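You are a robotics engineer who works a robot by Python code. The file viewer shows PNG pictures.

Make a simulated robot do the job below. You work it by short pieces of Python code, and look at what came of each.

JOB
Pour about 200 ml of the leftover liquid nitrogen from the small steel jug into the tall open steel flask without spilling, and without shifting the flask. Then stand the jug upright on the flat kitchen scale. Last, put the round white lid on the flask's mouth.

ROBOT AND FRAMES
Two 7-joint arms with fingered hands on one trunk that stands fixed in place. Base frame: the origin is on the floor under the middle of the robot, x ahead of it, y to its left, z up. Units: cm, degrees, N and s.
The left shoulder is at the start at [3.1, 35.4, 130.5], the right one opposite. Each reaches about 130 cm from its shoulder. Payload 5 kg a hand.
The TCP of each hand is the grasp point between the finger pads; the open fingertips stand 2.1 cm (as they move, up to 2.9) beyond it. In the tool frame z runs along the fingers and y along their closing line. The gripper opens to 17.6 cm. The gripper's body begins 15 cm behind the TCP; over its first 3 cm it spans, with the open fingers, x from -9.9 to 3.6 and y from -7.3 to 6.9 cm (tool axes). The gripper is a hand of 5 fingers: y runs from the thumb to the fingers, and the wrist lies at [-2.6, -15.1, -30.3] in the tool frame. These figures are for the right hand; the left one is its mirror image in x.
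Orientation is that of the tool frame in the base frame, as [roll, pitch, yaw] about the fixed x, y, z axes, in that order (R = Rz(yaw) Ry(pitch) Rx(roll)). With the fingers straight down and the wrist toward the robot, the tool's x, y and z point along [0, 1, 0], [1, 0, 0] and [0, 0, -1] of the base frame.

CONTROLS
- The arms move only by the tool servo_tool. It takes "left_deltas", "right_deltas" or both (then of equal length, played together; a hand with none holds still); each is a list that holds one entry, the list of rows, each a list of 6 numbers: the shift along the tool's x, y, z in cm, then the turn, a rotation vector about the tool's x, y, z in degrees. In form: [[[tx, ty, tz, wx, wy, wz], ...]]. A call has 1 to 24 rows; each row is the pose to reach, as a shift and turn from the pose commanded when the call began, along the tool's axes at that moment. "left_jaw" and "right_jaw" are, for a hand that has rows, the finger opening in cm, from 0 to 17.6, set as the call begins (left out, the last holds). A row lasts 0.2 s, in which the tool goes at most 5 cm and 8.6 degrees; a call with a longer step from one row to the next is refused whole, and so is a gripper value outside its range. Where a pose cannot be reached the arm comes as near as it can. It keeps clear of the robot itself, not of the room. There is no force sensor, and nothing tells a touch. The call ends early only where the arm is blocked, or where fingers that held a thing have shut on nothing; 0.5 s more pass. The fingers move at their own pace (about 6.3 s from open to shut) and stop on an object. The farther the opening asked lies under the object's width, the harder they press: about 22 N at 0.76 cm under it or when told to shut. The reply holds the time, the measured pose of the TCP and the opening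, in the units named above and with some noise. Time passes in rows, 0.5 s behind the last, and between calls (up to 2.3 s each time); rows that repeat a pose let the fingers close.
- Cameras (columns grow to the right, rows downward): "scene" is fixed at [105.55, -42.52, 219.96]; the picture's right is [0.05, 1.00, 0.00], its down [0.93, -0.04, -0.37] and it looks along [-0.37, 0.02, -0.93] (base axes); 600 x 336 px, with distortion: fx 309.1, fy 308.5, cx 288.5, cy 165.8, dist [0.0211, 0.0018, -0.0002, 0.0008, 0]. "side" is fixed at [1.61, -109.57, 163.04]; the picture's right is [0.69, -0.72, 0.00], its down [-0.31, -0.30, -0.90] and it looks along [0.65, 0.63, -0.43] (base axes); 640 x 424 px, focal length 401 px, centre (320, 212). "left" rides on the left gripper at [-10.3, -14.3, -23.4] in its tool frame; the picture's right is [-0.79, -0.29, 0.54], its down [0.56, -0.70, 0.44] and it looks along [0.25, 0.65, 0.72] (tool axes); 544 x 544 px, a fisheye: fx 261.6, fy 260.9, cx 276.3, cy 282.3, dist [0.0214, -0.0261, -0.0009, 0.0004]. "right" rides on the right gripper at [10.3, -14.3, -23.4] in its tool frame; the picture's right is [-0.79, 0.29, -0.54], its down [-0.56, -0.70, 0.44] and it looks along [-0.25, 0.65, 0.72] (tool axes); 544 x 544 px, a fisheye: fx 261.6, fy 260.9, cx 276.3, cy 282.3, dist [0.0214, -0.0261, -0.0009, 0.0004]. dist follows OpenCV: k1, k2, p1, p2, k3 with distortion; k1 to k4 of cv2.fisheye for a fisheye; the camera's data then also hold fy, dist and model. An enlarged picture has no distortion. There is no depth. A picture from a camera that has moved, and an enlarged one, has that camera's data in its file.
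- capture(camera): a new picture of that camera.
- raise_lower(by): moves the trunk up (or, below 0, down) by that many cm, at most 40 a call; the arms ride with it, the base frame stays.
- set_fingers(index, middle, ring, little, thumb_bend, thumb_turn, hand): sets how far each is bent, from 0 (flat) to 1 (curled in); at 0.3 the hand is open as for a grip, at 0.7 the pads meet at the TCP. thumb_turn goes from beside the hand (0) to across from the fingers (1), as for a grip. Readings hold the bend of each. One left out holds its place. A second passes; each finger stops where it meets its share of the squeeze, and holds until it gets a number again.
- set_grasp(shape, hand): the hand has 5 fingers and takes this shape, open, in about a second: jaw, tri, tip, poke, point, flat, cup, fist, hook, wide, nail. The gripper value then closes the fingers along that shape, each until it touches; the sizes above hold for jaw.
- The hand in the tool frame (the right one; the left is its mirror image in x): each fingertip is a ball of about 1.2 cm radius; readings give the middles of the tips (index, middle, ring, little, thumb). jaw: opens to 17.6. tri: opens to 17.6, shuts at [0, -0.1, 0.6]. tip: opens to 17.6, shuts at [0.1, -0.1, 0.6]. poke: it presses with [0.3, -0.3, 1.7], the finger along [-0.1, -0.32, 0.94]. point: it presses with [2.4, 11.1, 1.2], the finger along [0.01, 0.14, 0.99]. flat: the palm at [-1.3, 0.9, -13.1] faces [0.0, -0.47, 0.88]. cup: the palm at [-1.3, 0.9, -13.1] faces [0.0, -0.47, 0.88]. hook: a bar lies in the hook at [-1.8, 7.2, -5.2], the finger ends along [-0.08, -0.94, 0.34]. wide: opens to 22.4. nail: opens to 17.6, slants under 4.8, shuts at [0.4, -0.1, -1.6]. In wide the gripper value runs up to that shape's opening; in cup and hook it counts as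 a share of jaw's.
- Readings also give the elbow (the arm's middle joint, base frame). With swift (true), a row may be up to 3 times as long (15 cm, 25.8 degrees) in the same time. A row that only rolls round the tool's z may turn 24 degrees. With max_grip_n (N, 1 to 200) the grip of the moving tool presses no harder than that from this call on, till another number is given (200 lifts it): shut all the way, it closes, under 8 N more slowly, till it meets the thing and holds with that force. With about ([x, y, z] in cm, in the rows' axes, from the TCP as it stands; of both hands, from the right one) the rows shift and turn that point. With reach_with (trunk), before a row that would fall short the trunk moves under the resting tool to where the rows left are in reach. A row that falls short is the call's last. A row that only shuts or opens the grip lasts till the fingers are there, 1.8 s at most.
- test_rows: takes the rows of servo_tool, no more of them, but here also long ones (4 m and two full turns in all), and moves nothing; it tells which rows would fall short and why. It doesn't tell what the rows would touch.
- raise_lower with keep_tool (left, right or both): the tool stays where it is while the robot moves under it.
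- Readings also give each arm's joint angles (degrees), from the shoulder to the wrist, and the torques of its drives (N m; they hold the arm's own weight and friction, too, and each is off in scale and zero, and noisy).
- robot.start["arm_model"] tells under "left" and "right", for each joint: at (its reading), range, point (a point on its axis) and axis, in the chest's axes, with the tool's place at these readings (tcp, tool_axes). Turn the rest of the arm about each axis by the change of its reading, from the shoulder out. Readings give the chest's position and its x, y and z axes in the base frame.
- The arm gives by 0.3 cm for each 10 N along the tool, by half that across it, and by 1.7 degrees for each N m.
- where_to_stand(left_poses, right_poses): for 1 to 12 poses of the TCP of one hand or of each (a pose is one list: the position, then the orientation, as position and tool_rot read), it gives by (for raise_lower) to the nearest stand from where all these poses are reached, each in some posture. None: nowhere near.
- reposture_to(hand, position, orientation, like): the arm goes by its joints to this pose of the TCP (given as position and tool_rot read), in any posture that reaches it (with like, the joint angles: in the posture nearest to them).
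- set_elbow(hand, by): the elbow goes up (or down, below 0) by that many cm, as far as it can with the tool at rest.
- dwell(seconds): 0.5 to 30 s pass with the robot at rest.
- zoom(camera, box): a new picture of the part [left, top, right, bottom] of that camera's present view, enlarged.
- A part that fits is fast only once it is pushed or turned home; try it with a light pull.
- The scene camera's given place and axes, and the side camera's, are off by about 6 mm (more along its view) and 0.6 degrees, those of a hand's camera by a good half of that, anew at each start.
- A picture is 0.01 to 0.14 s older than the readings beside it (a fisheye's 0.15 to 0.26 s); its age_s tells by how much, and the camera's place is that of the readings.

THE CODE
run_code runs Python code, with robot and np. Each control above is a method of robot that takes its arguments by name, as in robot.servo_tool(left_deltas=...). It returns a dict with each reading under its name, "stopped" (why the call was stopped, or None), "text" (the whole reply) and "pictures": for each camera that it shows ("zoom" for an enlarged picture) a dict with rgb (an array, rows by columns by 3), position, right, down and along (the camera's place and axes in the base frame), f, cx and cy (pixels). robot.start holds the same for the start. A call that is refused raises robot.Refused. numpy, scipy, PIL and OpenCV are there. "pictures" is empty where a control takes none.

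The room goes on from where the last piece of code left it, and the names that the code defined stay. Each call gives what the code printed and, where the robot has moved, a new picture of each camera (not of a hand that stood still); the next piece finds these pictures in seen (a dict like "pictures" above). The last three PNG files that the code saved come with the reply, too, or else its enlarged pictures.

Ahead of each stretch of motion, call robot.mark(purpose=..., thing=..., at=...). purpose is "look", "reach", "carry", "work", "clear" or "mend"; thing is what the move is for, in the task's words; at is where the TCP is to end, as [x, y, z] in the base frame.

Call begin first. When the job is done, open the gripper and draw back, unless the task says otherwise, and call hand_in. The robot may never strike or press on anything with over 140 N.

Request:
begin()

```text
The code runs in /workdir/runs/start0.
time_s: 0.0
left_position: [55.9, -4.57, 148.58]
left_tool_rot: [179.9, -0.1, 90.1]
left_opening: 17.57
left_shape: jaw
left_bend: [0.3, 0.3, 0.3, 0.3, 0.3, 0.97]
left_fingertips: [[-1.13, 10.04, 0.63], [1.92, 10.04, 0.78], [4.83, 10.14, -0.07], [7.5, 9.81, -3.2], [-0.03, -10.07, 0.35]]
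left_joint angles: [136.4, 11.8, -77.6, 93.9, -82.9, 103.2, -96.4]
left_joint torques: [51.02, 15.38, 23.11, -17.05, -5.47, -0.27, 0.33]
left_elbow: [38.24, 42.32, 165.32]
right_position: [43.94, -57.66, 145.85]
right_tool_rot: [180.0, 0.1, 90.2]
right_opening: 17.58
right_shape: jaw
right_bend: [0.3, 0.3, 0.3, 0.3, 0.3, 0.97]
right_fingertips: [[1.05, 10.07, 0.64], [-1.89, 10.02, 0.74], [-4.86, 10.18, 0.08], [-7.53, 9.85, -3.21], [-0.01, -10.09, 0.4]]
right_joint angles: [35.3, 113.2, 17.6, 115.9, 116.0, -90.3, 30.5]
right_joint torques: [17.43, 36.94, 22.25, -21.18, -2.81, 4.5, 0.21]
right_elbow: [-5.16, -81.23, 150.03]
trunk travel left (down, up): [-46.3, 33.8]
chest position: [2.97, -0.07, 130.47]
chest axes: [[0.9984, 0.0003, -0.0561], [-0.0003, 1.0, 0.0001], [0.0561, 0.0, 0.9984]]
at 0 s; pictures: scene, right, left, side
```

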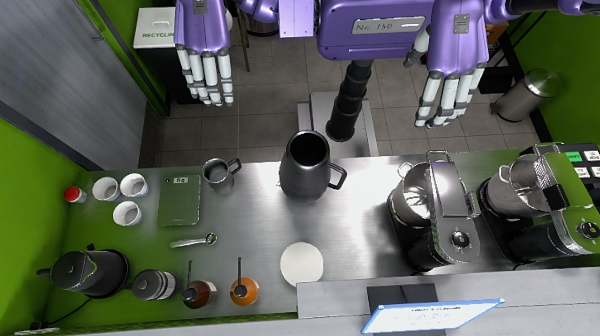

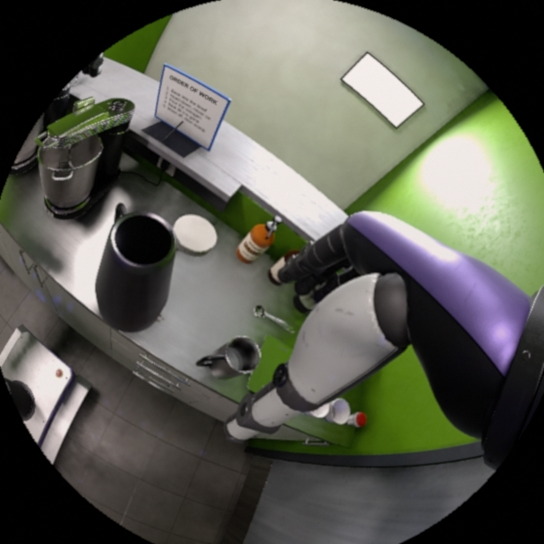

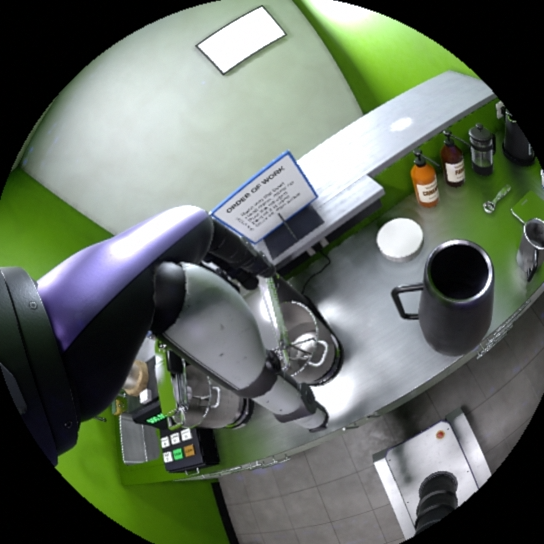

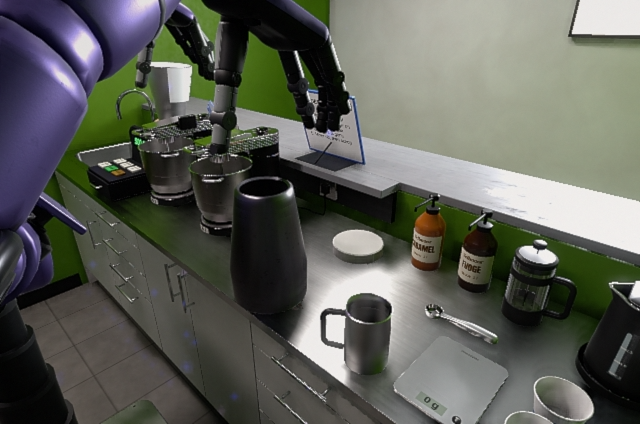

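```python
print(robot.start.keys())
import json
print(robot.start['arm_model'])
for k,v in robot.start['pictures'].items():
    print(k,{a:(b if a!='rgb' else b.shape) for a,b in v.items()})
z1=robot.zoom(camera='side',box=[300,275,420,385])
z2=robot.zoom(camera='scene',box=[185,140,255,205])
z3=robot.zoom(camera='right',box=[150,55,240,165])
print(z1['text'])
print({a:(b if a!='rgb' else b.shape) for a,b in z1['pictures']['zoom'].items()})
```

```text
dict_keys(['stopped', 'text', 'time_s', 'left_position', 'left_tool_rot', 'left_opening', 'left_shape', 'left_bend', 'left_fingertips', 'left_joint angles', 'left_joint torques', 'left_elbow', 'right_position', 'right_tool_rot', 'right_opening', 'right_shape', 'right_bend', 'right_fingertips', 'right_joint angles', 'right_joint torques', 'right_elbow', 'trunk travel left (down, up)', 'chest position', 'chest axes', 'pictures', 'arm_model'])
{'left': {'at': [136.37, 11.83, -77.61, 93.89, -82.9, 103.2, -96.39], 'range': [[-66.0, 170.0], [-23.0, 147.0], [-147.0, 147.0], [2.0, 144.0], [-164.0, 164.0], [-115.0, 115.0], [-172.0, 172.0]], 'point': [[0.15, 26.85, -0.02], [0.15, 35.42, -0.02], [10.11, 38.49, 10.73], [33.27, 42.14, 36.9], [34.73, 28.39, 43.19], [32.65, -1.93, 50.82], [36.26, -1.93, 46.67]], 'axis': [[0.0, -1.0, 0.0001], [-0.7336, 0.0, 0.6796], [-0.6652, -0.205, -0.718], [0.7464, -0.2101, -0.6315], [0.0664, 0.9676, -0.2435], [0.7494, 0.1127, 0.6524], [-0.6565, -0.0011, 0.7543]], 'slides': [False, False, False, False, False, False, False], 'tcp': [49.82, -4.53, 21.69], 'tool_axes': [[-0.0018, 1.0, 0.0], [0.9975, 0.0018, 0.0703], [0.0703, 0.0001, -0.9975]]}, 'right': {'at': [35.33, 113.19, 17.57, 115.91, 115.98, -90.3, 30.46], 'range': [[-66.0, 170.0], [-23.0, 147.0], [-147.0, 147.0], [2.0, 144.0], [-164.0, 164.0], [-115.0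, 115.0], [-172.0, 172.0]], 'point': [[0.15, -26.83, -0.02], [0.15, -35.4, -0.02], [-3.33, -49.17, 4.75], [-9.22, -80.85, 18.75], [0.52, -76.2, 29.45], [20.79, -60.26, 47.26], [24.39, -60.27, 43.1]], 'axis': [[0.0, -1.0, 0.0001], [-0.8075, 0.0, -0.5898], [-0.2323, -0.9192, 0.3181], [-0.7606, 0.3755, 0.5296], [0.6468, 0.5085, 0.5683], [0.3834, -0.861, 0.3341], [0.6559, -0.0009, -0.7549]], 'slides': [False, False, False, False, False, False, False], 'tcp': [37.93, -57.68, 18.11], 'tool_axes': [[-0.0009, 1.0, -0.0019], [0.9976, 0.001, 0.0695], [0.0695, -0.0018, -0.9976]]}}
scene {'position': array([105.55, -42.52, 219.96]), 'right': array([0.0457, 0.999 , 0.    ]), 'down': array([ 0.9268, -0.0424, -0.3733]), 'along': array([-0.3729,  0.017 , -0.9277]), 'f': 309.1, 'cx': 288.5, 'cy': 165.8, 'fy': 308.5, 'dist': array([ 0.0211,  0.0018, -0.0002,  0.0008,  0.    ]), 'model': 'radial', 'age_s': 0.115, 'rgb': (336, 600, 3)}
right {'position': array([ 29.64, -47.45, 169.29]), 'right': array([ 0.2901, -0.7888,  0.5418]), 'down': array([-0.702 , -0.5602, -0.4396]), 'along': array([ 0.6503, -0.2529, -0.7164]), 'f': 261.6, 'cx': 276.3, 'cy': 282.3, 'fy': 260.9, 'dist': array([ 0.0214, -0.0261, -0.0009,  0.0004]), 'model': 'fisheye', 'age_s': 0.251, 'rgb': (544, 544, 3)}
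left {'position': array([ 41.69, -14.99, 171.97]), 'right': array([-0.2851, -0.7921, -0.5398]), 'down': array([-0.7036,  0.5553, -0.4432]), 'along': array([ 0.6508,  0.2535, -0.7157]), 'f': 261.6, 'cx': 276.3, 'cy': 282.3, 'fy': 260.9, 'dist': array([ 0.0214, -0.0261, -0.0009,  0.0004]), 'model': 'fisheye', 'age_s': 0.23, 'rgb': (544, 544, 3)}
side {'position': array([   1.61, -109.57,  163.04]), 'right': array([ 0.6939, -0.72  ,  0.    ]), 'down': array([-0.3107, -0.2995, -0.9021]), 'along': array([ 0.6495,  0.626 , -0.4316]), 'f': 401.1, 'cx': 320.0, 'cy': 212.0, 'age_s': 0.102, 'rgb': (424, 640, 3)}
3.85 times; it has an f, cx and cy of its own
{'position': array([   1.61, -109.57,  163.04]), 'right': array([ 0.6939, -0.72  ,  0.    ]), 'down': array([-0.3107, -0.2995, -0.9021]), 'along': array([ 0.6495,  0.626 , -0.4316]), 'f': 1546.0, 'cx': 165.8, 'cy': -242.8, 'age_s': 0.102, 'rgb': (424, 640, 3)}
at 0 s; pictures: 002_zoom.png, 003_zoom.png, 004_zoom.png
```

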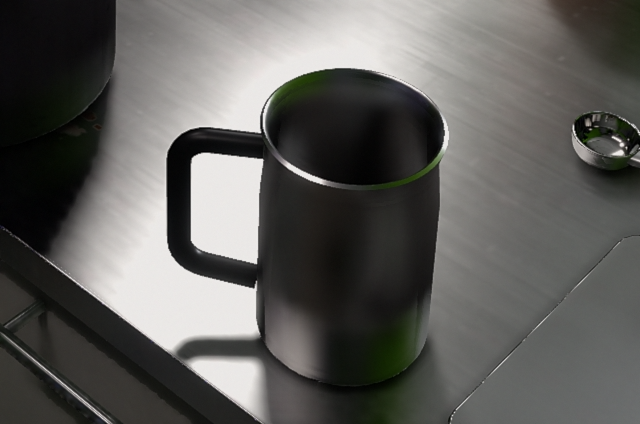

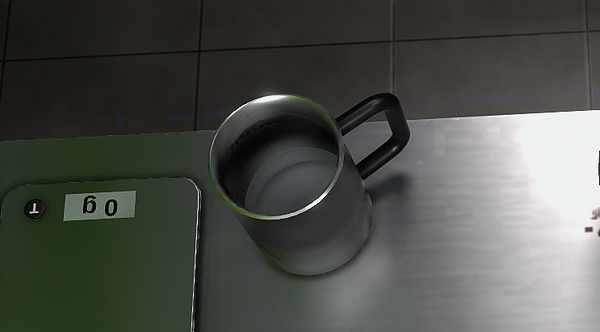

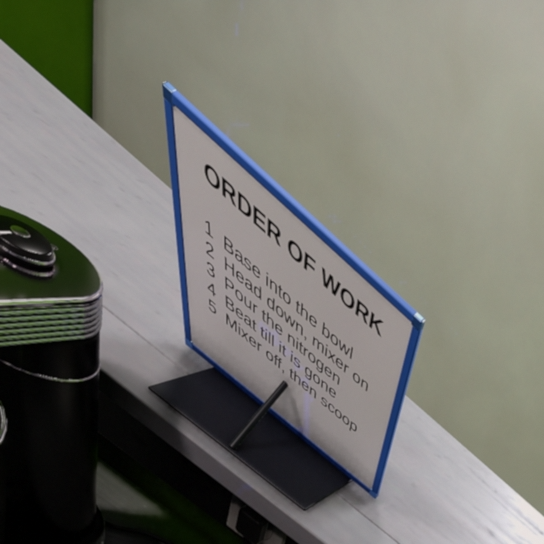

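```python
import numpy as np, cv2
from PIL import Image
from scipy.spatial.transform import Rotation as Rot
def Z(cam,box,name=None,up=1,gamma=None):
    p=robot.zoom(camera=cam,box=box)['pictures']['zoom']
    if name: save(p,name,up,gamma)
    return p
def save(p,name,up=1,gamma=None):
    im=p['rgb'] if isinstance(p,dict) else p
    if gamma: im=(255*(im/255.)**gamma).astype(np.uint8)
    if up!=1: im=cv2.resize(im,None,fx=up,fy=up,interpolation=cv2.INTER_CUBIC)
    Image.fromarray(im).save(name)
def ray(p,u,v):
    fx=p['f'];fy=p.get('fy',fx)
    K=np.array([[fx,0,p['cx']],[0,fy,p['cy']],[0,0,1.]])
    pt=np.array([[[u,v]]],float)
    if p.get('model')=='fisheye': x,y=cv2.fisheye.undistortPoints(pt,K,np.array(p['dist'],float))[0,0]
    elif p.get('model')=='radial': x,y=cv2.undistortPoints(pt,K,np.array(p['dist'],float))[0,0]
    else: x,y=(u-p['cx'])/fx,(v-p['cy'])/fy
    d=x*np.array(p['right'])+y*np.array(p['down'])+np.array(p['along'])
    return np.array(p['position'],float),d/np.linalg.norm(d)
def proj(p,P):
    P=np.atleast_2d(P).astype(float)
    M=np.array([p['right'],p['down'],p['along']])
    Q=(P-p['position'])@M.T
    fx=p['f'];fy=p.get('fy',fx)
    K=np.array([[fx,0,p['cx']],[0,fy,p['cy']],[0,0,1.]])
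    if p.get('model')=='fisheye':
        r=np.hypot(Q[:,0],Q[:,1]);th=np.arctan2(r,Q[:,2]);k=p['dist']
        td=th*(1+k[0]*th**2+k[1]*th**4+k[2]*th**6+k[3]*th**8)
        return np.c_[fx*td*Q[:,0]/r+p['cx'],fy*td*Q[:,1]/r+p['cy']]
    elif p.get('model')=='radial':
        return cv2.projectPoints(Q,np.zeros(3),np.zeros(3),K,np.array(p['dist'],float))[0][:,0]
    return np.c_[fx*Q[:,0]/Q[:,2]+p['cx'],fy*Q[:,1]/Q[:,2]+p['cy']]
def onz(p,u,v,z):
    o,d=ray(p,u,v);return o+d*(z-o[2])/d[2]
def tri(*rs):
    A=np.zeros((3,3));b=np.zeros(3)
    for o,d in rs:
        M=np.eye(3)-np.outer(d,d);A+=M;b+=M@o
    X=np.linalg.solve(A,b)
    return X,[np.linalg.norm(np.cross(X-o,d)) for o,d in rs]
np.set_printoptions(precision=2,suppress=True)
jug_side=Z('side',[310,288,400,380],'a.png',2,0.7)
jug_scene=Z('scene',[192,150,250,200],'b.png',2,0.7)
jug_right=Z('right',[185,315,275,405],'c.png',2,0.7)
for p in (jug_side,jug_scene,jug_right): print({a:(b if a!='rgb' else b.shape) for a,b in p.items()})
```

```text
{'position': array([   1.61, -109.57,  163.04]), 'right': array([ 0.69, -0.72,  0.  ]), 'down': array([-0.31, -0.3 , -0.9 ]), 'along': array([ 0.65,  0.63, -0.43]), 'f': 1848.5, 'cx': 158.7, 'cy': -350.3, 'age_s': 0.102, 'rgb': (424, 640, 3)}
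{'position': array([105.55, -42.52, 219.96]), 'right': array([0.05, 1.  , 0.  ]), 'down': array([ 0.93, -0.04, -0.37]), 'along': array([-0.37,  0.02, -0.93]), 'f': 2049.2, 'cx': 747.0, 'cy': 104.7, 'age_s': 0.115, 'rgb': (332, 600, 3)}
{'position': array([ 29.64, -47.45, 169.29]), 'right': array([ 0.29, -0.79,  0.54]), 'down': array([-0.7 , -0.56, -0.44]), 'along': array([ 0.65, -0.25, -0.72]), 'f': 1347.0, 'cx': 540.1, 'cy': -169.6, 'age_s': 0.251, 'rgb': (544, 544, 3)}
at 0 s; pictures: a.png, b.png, c.png
```

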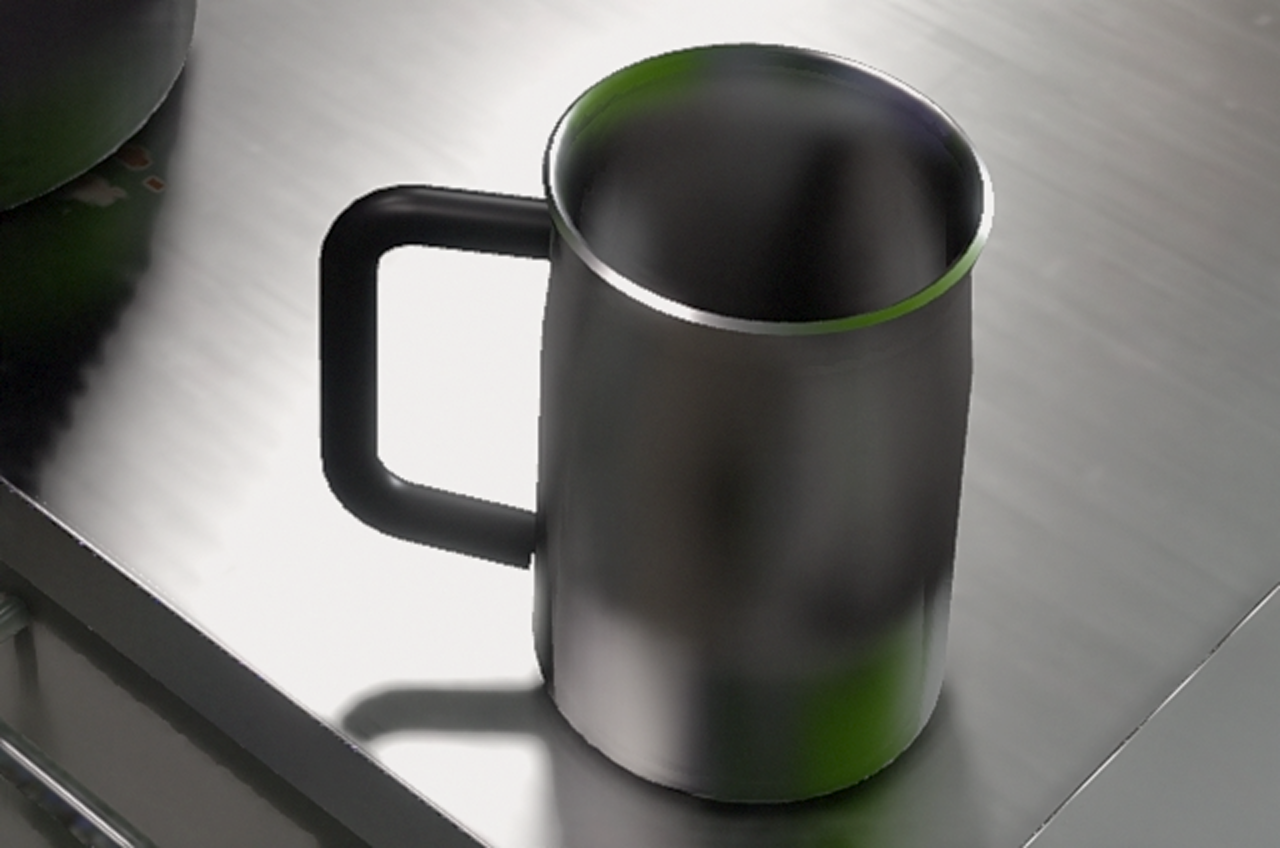

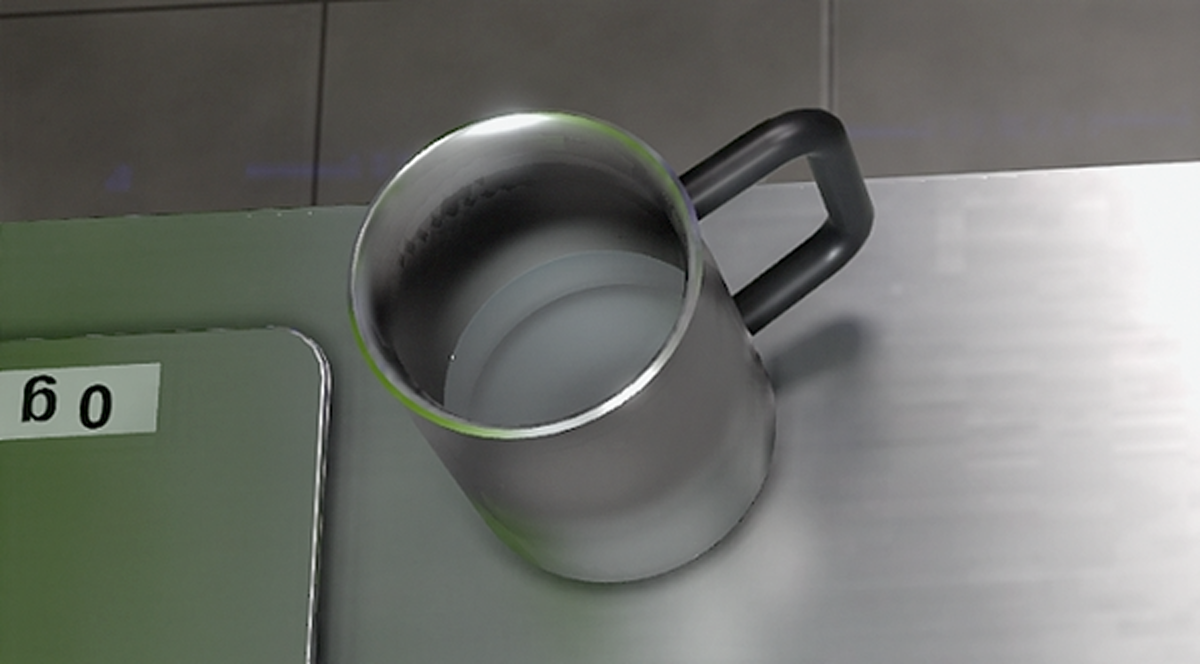

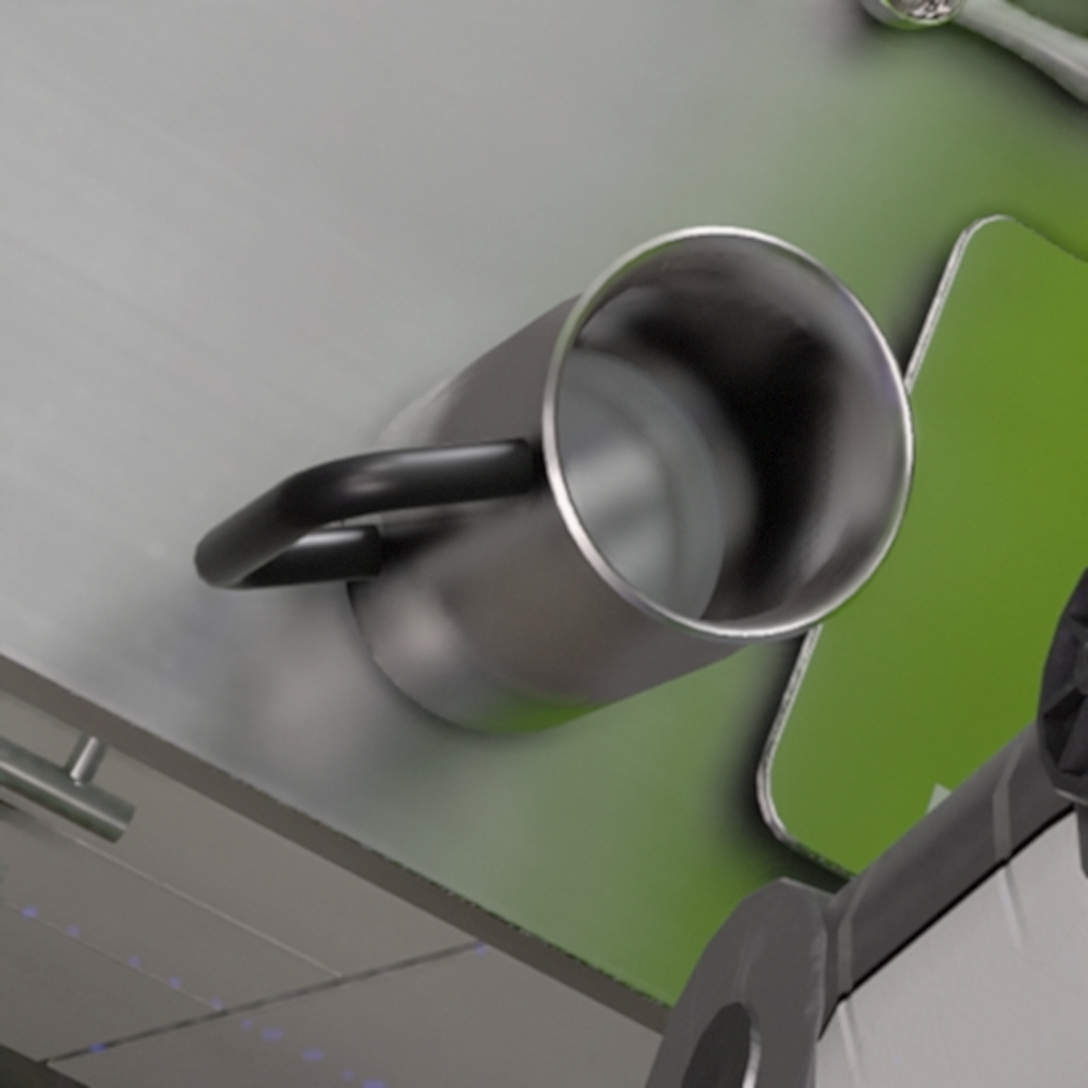

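```python
fl_side=Z('side',[215,165,325,325],'a.png',2,0.6)
fl_scene=Z('scene',[270,125,355,205],'b.png',2,0.6)
fl_right=Z('right',[70,195,215,340],'c.png',2,0.6)
```

```text
at 0 s; pictures: a.png, b.png, c.png
```

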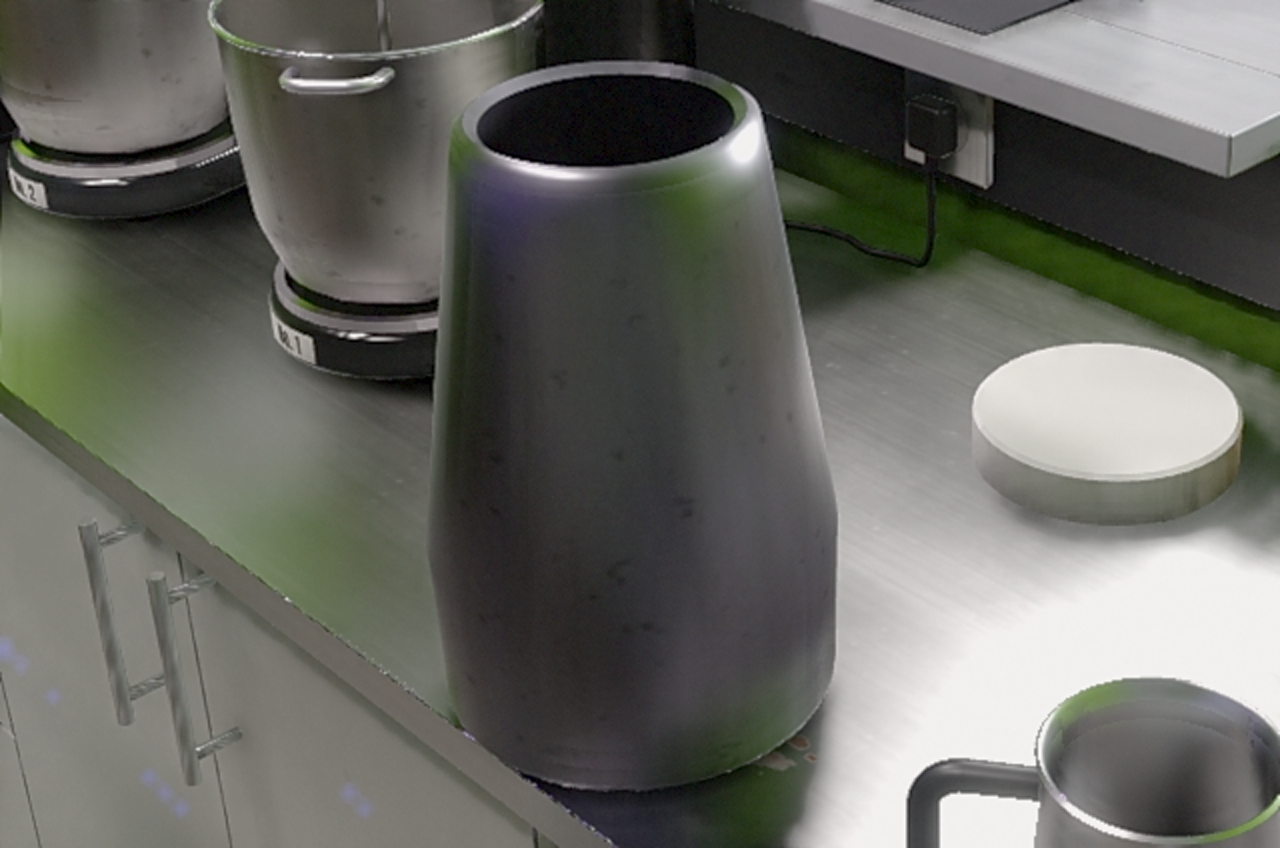

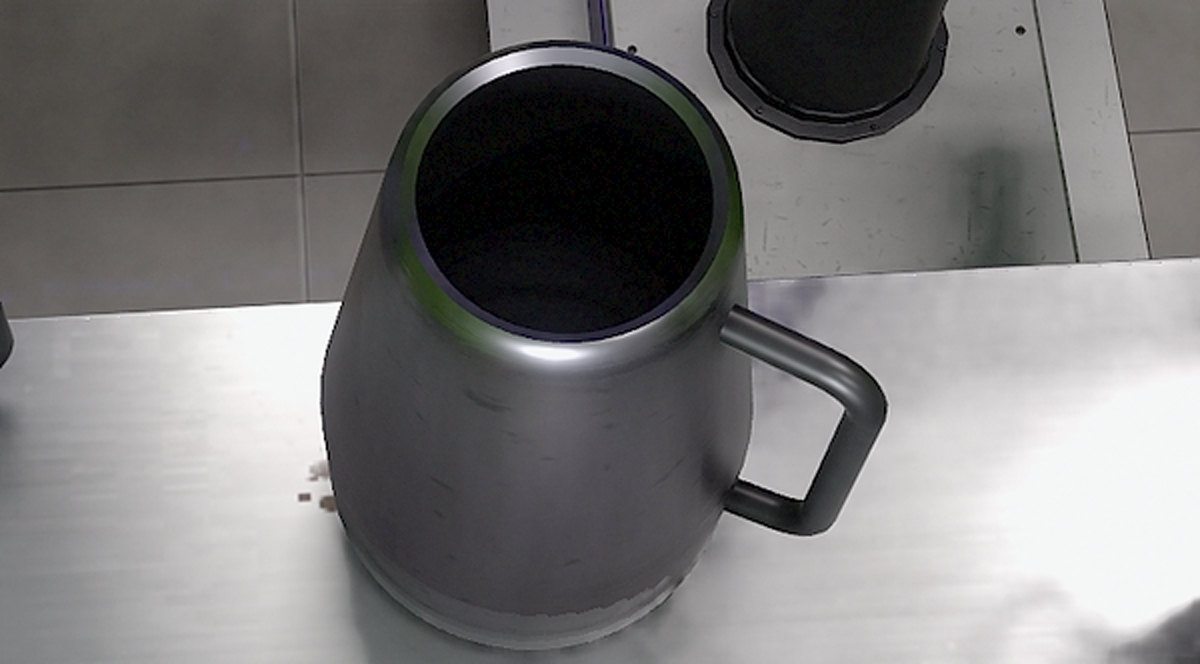

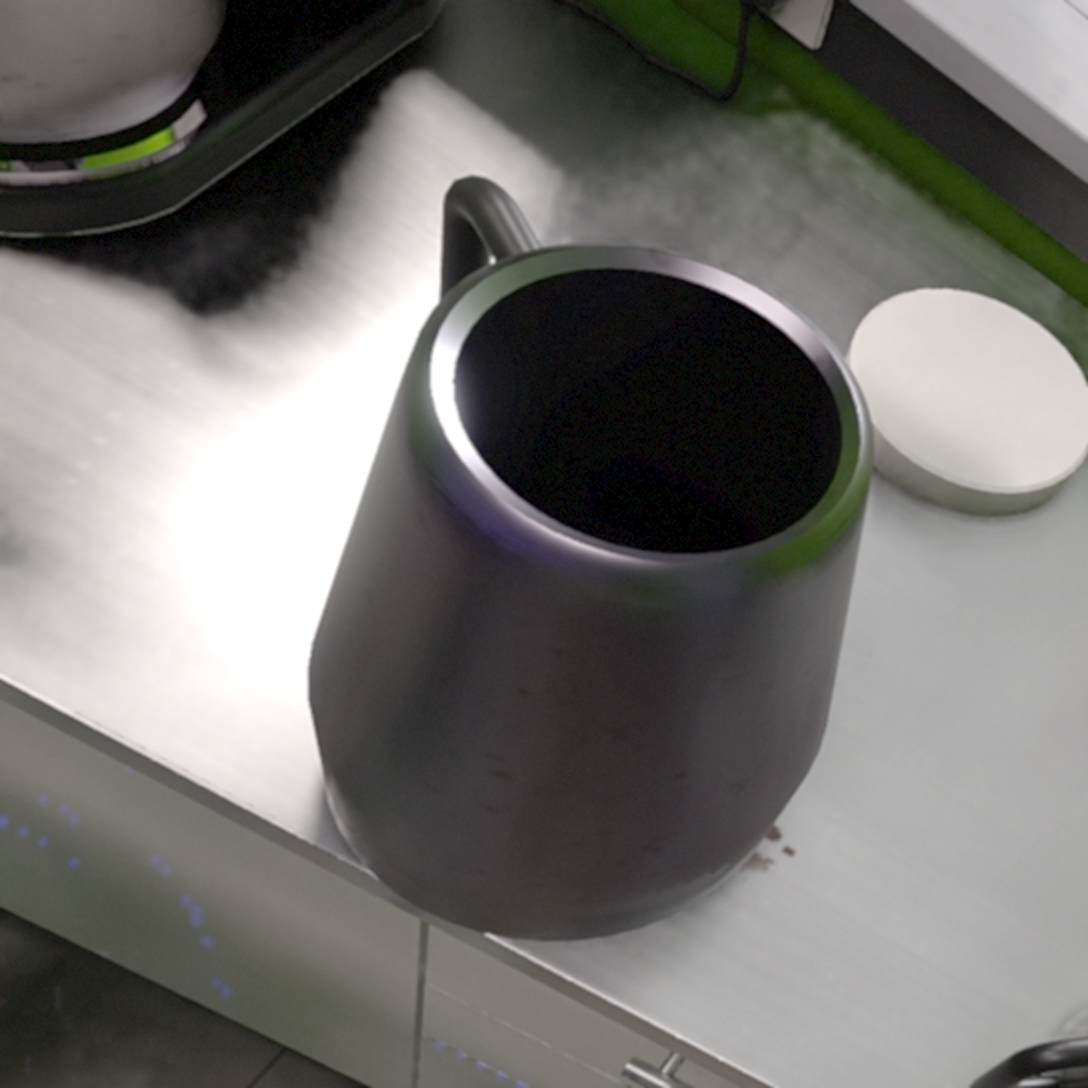

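```python
fl_left=Z('left',[380,230,510,360],'a.png',2,0.6)
lid_side=Z('side',[320,215,400,275],'b.png',2,1.3)
lid_scene=Z('scene',[272,236,332,292],'c.png',2,1.3)
```

```text
at 0 s; pictures: a.png, b.png, c.png
```

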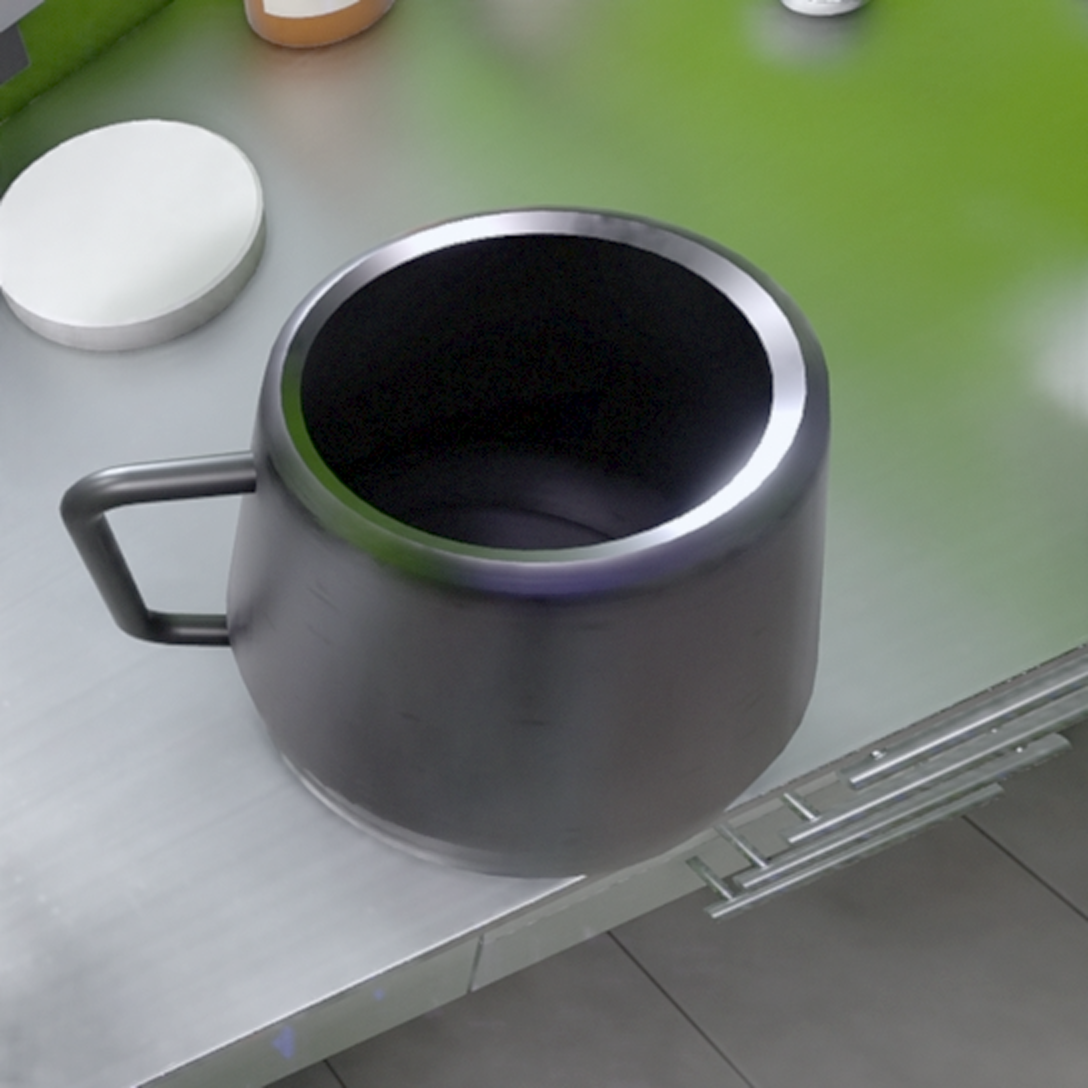

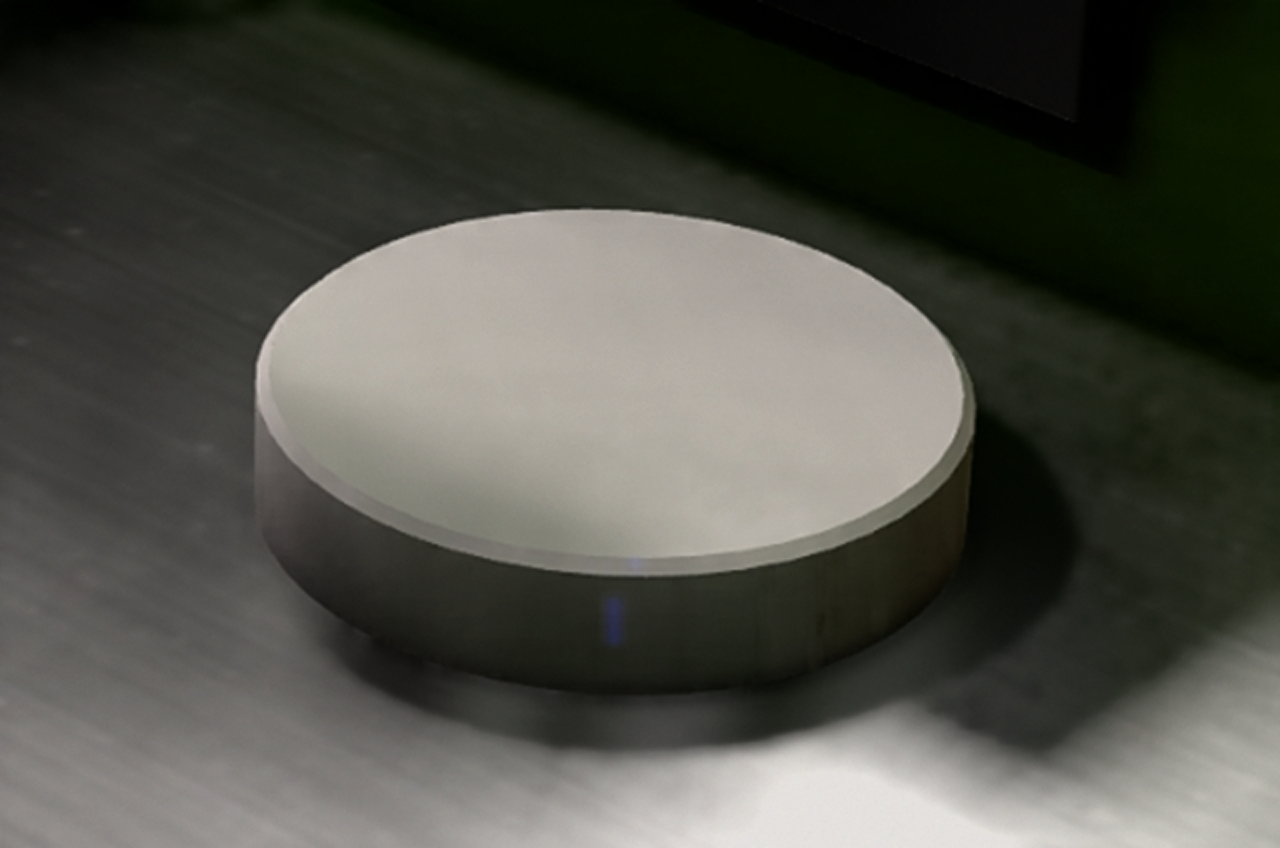

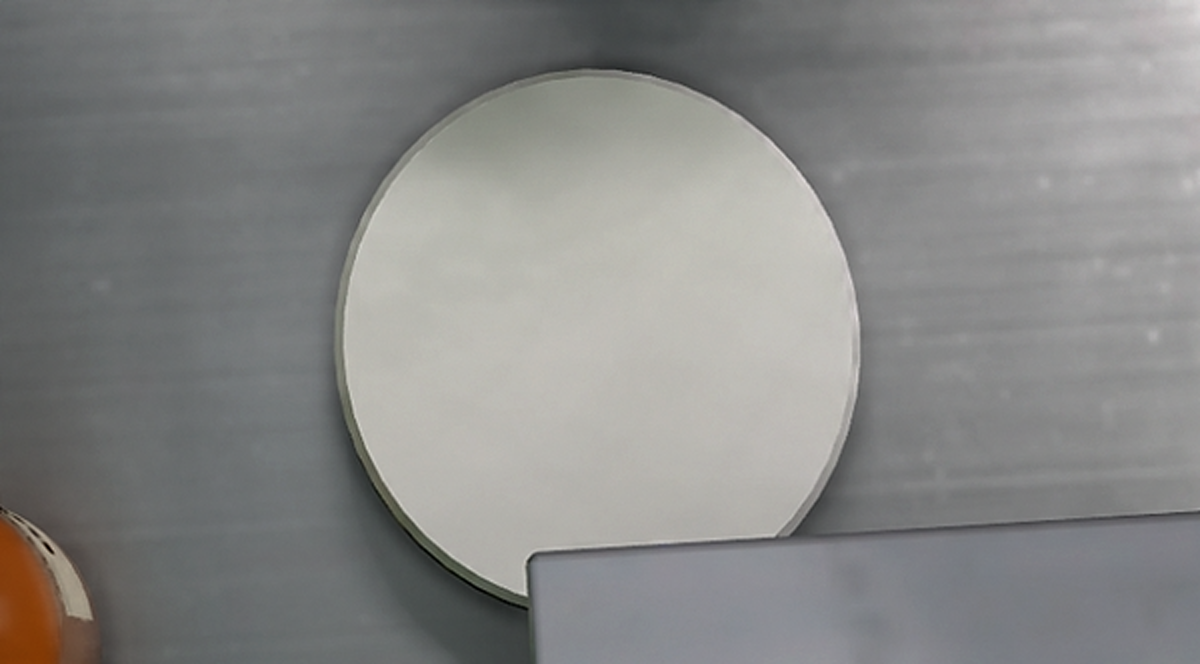

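```python
from scipy.optimize import least_squares
def h(L): return (np.array(L,float)-0.5)/2
obs={
'jugrim':[('side',jug_side,h([(543,175),(560,118),(620,70),(690,48),(755,43),(830,54),(900,82),(960,130),(993,200),(975,262),(920,307),(850,330),(780,334),(700,325),(630,297),(570,245)])),
 ('scene',jug_scene,h([(349,290),(365,220),(410,163),(470,124),(540,112),(610,124),(665,165),(695,215),(703,265),(690,325),(650,380),(590,422),(510,439),(440,426),(385,385),(358,340)])),
 ('right',jug_right,h([(543,430),(555,350),(590,288),(650,241),(720,226),(790,245),(860,303),(900,375),(914,450),(900,530),(860,590),(800,632),(740,642),(670,624),(600,572),(558,505)]))],
'flin':[('side',fl_side,h([(477,130),(500,100),(560,80),(620,75),(690,83),(733,115)])),
 ('scene',fl_scene,h([(415,195),(440,122),(500,77),(565,65),(640,83),(695,135),(714,200),(695,265),(640,317),(565,333),(490,314),(435,262)])),
 ('right',fl_right,h([(456,380),(475,325),(540,279),(620,268),(720,293),(800,350),(841,435)])),
 ('left',fl_left,h([(301,395),(330,320),(420,256),(530,234),(640,249),(730,303),(773,390),(745,468),(660,526),(530,549),(410,526),(330,466)]))],
'lidtop':[('side',lid_side,h([(270,375),(300,308),(400,240),(590,209),(780,235),(900,298),(963,395),(920,478),(800,535),(630,558),(470,536),(340,478)])),
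 ('scene',lid_scene,h([(344,330),(380,205),(470,112),(595,76),(720,108),(815,205),(853,340),(830,455),(778,535),(520,593),(430,540),(368,445)])),
 ('right',fl_right,h([(851,350),(880,305),(945,289),(1020,310),(1075,365),(1080,455),(1000,488),(920,465),(870,415)])),
 ('left',fl_left,h([(10,188),(70,140),(155,120),(225,142),(259,200),(225,270),(160,312),(90,323),(20,300)]))],
}
cams=['side','scene','right','left']
def adj(p,c):
    q=dict(p);R=Rot.from_rotvec(np.radians(c[3:])).as_matrix()
    q['position']=np.array(p['position'])+c[:3]
    for k in('right','down','along'): q[k]=R@np.array(p[k])
    return q
def circ_res(p,pts,C):
    P=np.array([onz(p,u,v,C[2]) for u,v in pts])
    d=P[:,:2]-C[:2];r=np.linalg.norm(d,axis=1)
    Q=np.c_[C[:2]+d/r[:,None]*C[3],P[:,2]]
    t=np.c_[-d[:,1],d[:,0],0*r]/r[:,None]*0.01
    a=proj(p,Q);b=proj(p,Q+t)-a;b/=np.linalg.norm(b,axis=1)[:,None]
    e=pts-a
    return e[:,0]*b[:,1]-e[:,1]*b[:,0]
init={'jugrim':[55,-65,108,4.5],'flin':[57,-35,122,5],'lidtop':[88,-38,98,7]}
names=list(obs)
for n in names:
    s=least_squares(lambda C:np.concatenate([circ_res(p,pts,C) for c,p,pts in obs[n]]),init[n])
    init[n]=s.x;print(n,s.x,np.sqrt(np.mean(s.fun**2)))
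def f(x):
    cs={c:x[6*i:6*i+6] for i,c in enumerate(cams)}
    r=[]
    for j,n in enumerate(names):
        C=x[24+4*j:28+4*j]
        for c,p,pts in obs[n]: r.append(circ_res(adj(p,cs[c]),pts,C)/1.0)
    for c in cams:
        s=1 if c in('side','scene') else .55
        r.append(cs[c]/(np.array([.4,.4,.4,.35,.35,.35])*s))
    return np.concatenate(r)
s=least_squares(f,np.r_[np.zeros(24),np.concatenate([init[n] for n in names])])
print(s.x[:24].reshape(4,6));print(s.x[24:].reshape(-1,4),np.sqrt(np.mean(s.fun**2)))
sc_side=Z('side',[385,325,520,424],'a.png',2,0.8)
sc_scene=Z('scene',[140,165,225,255],'b.png',2,0.7)
jug_left=Z('left',[470,180,544,290],'c.png',2,0.7)
```

```text
jugrim [ 59.38 -68.98 105.99   5.36] 11.631803128381987
flin [ 60.46 -33.44 123.79   6.18] 4.874027112548568
lidtop [ 96.16 -36.73  95.04   8.31] 5.149196414472938
[[ 0.31 -0.6   0.13  0.16  0.54  0.14]
 [-0.27  0.16 -0.11 -0.17  0.5  -0.56]
 [ 0.34  0.04 -0.06 -0.05 -0.27 -0.12]
 [-0.36  0.09  0.05 -0.05  0.16 -0.13]]
[[ 58.88 -69.08 106.27   5.26]
 [ 59.92 -33.44 124.23   6.12]
 [ 95.18 -37.04  94.9    8.27]] 0.6892934918803199
at 0 s; pictures: a.png, b.png, c.png
```

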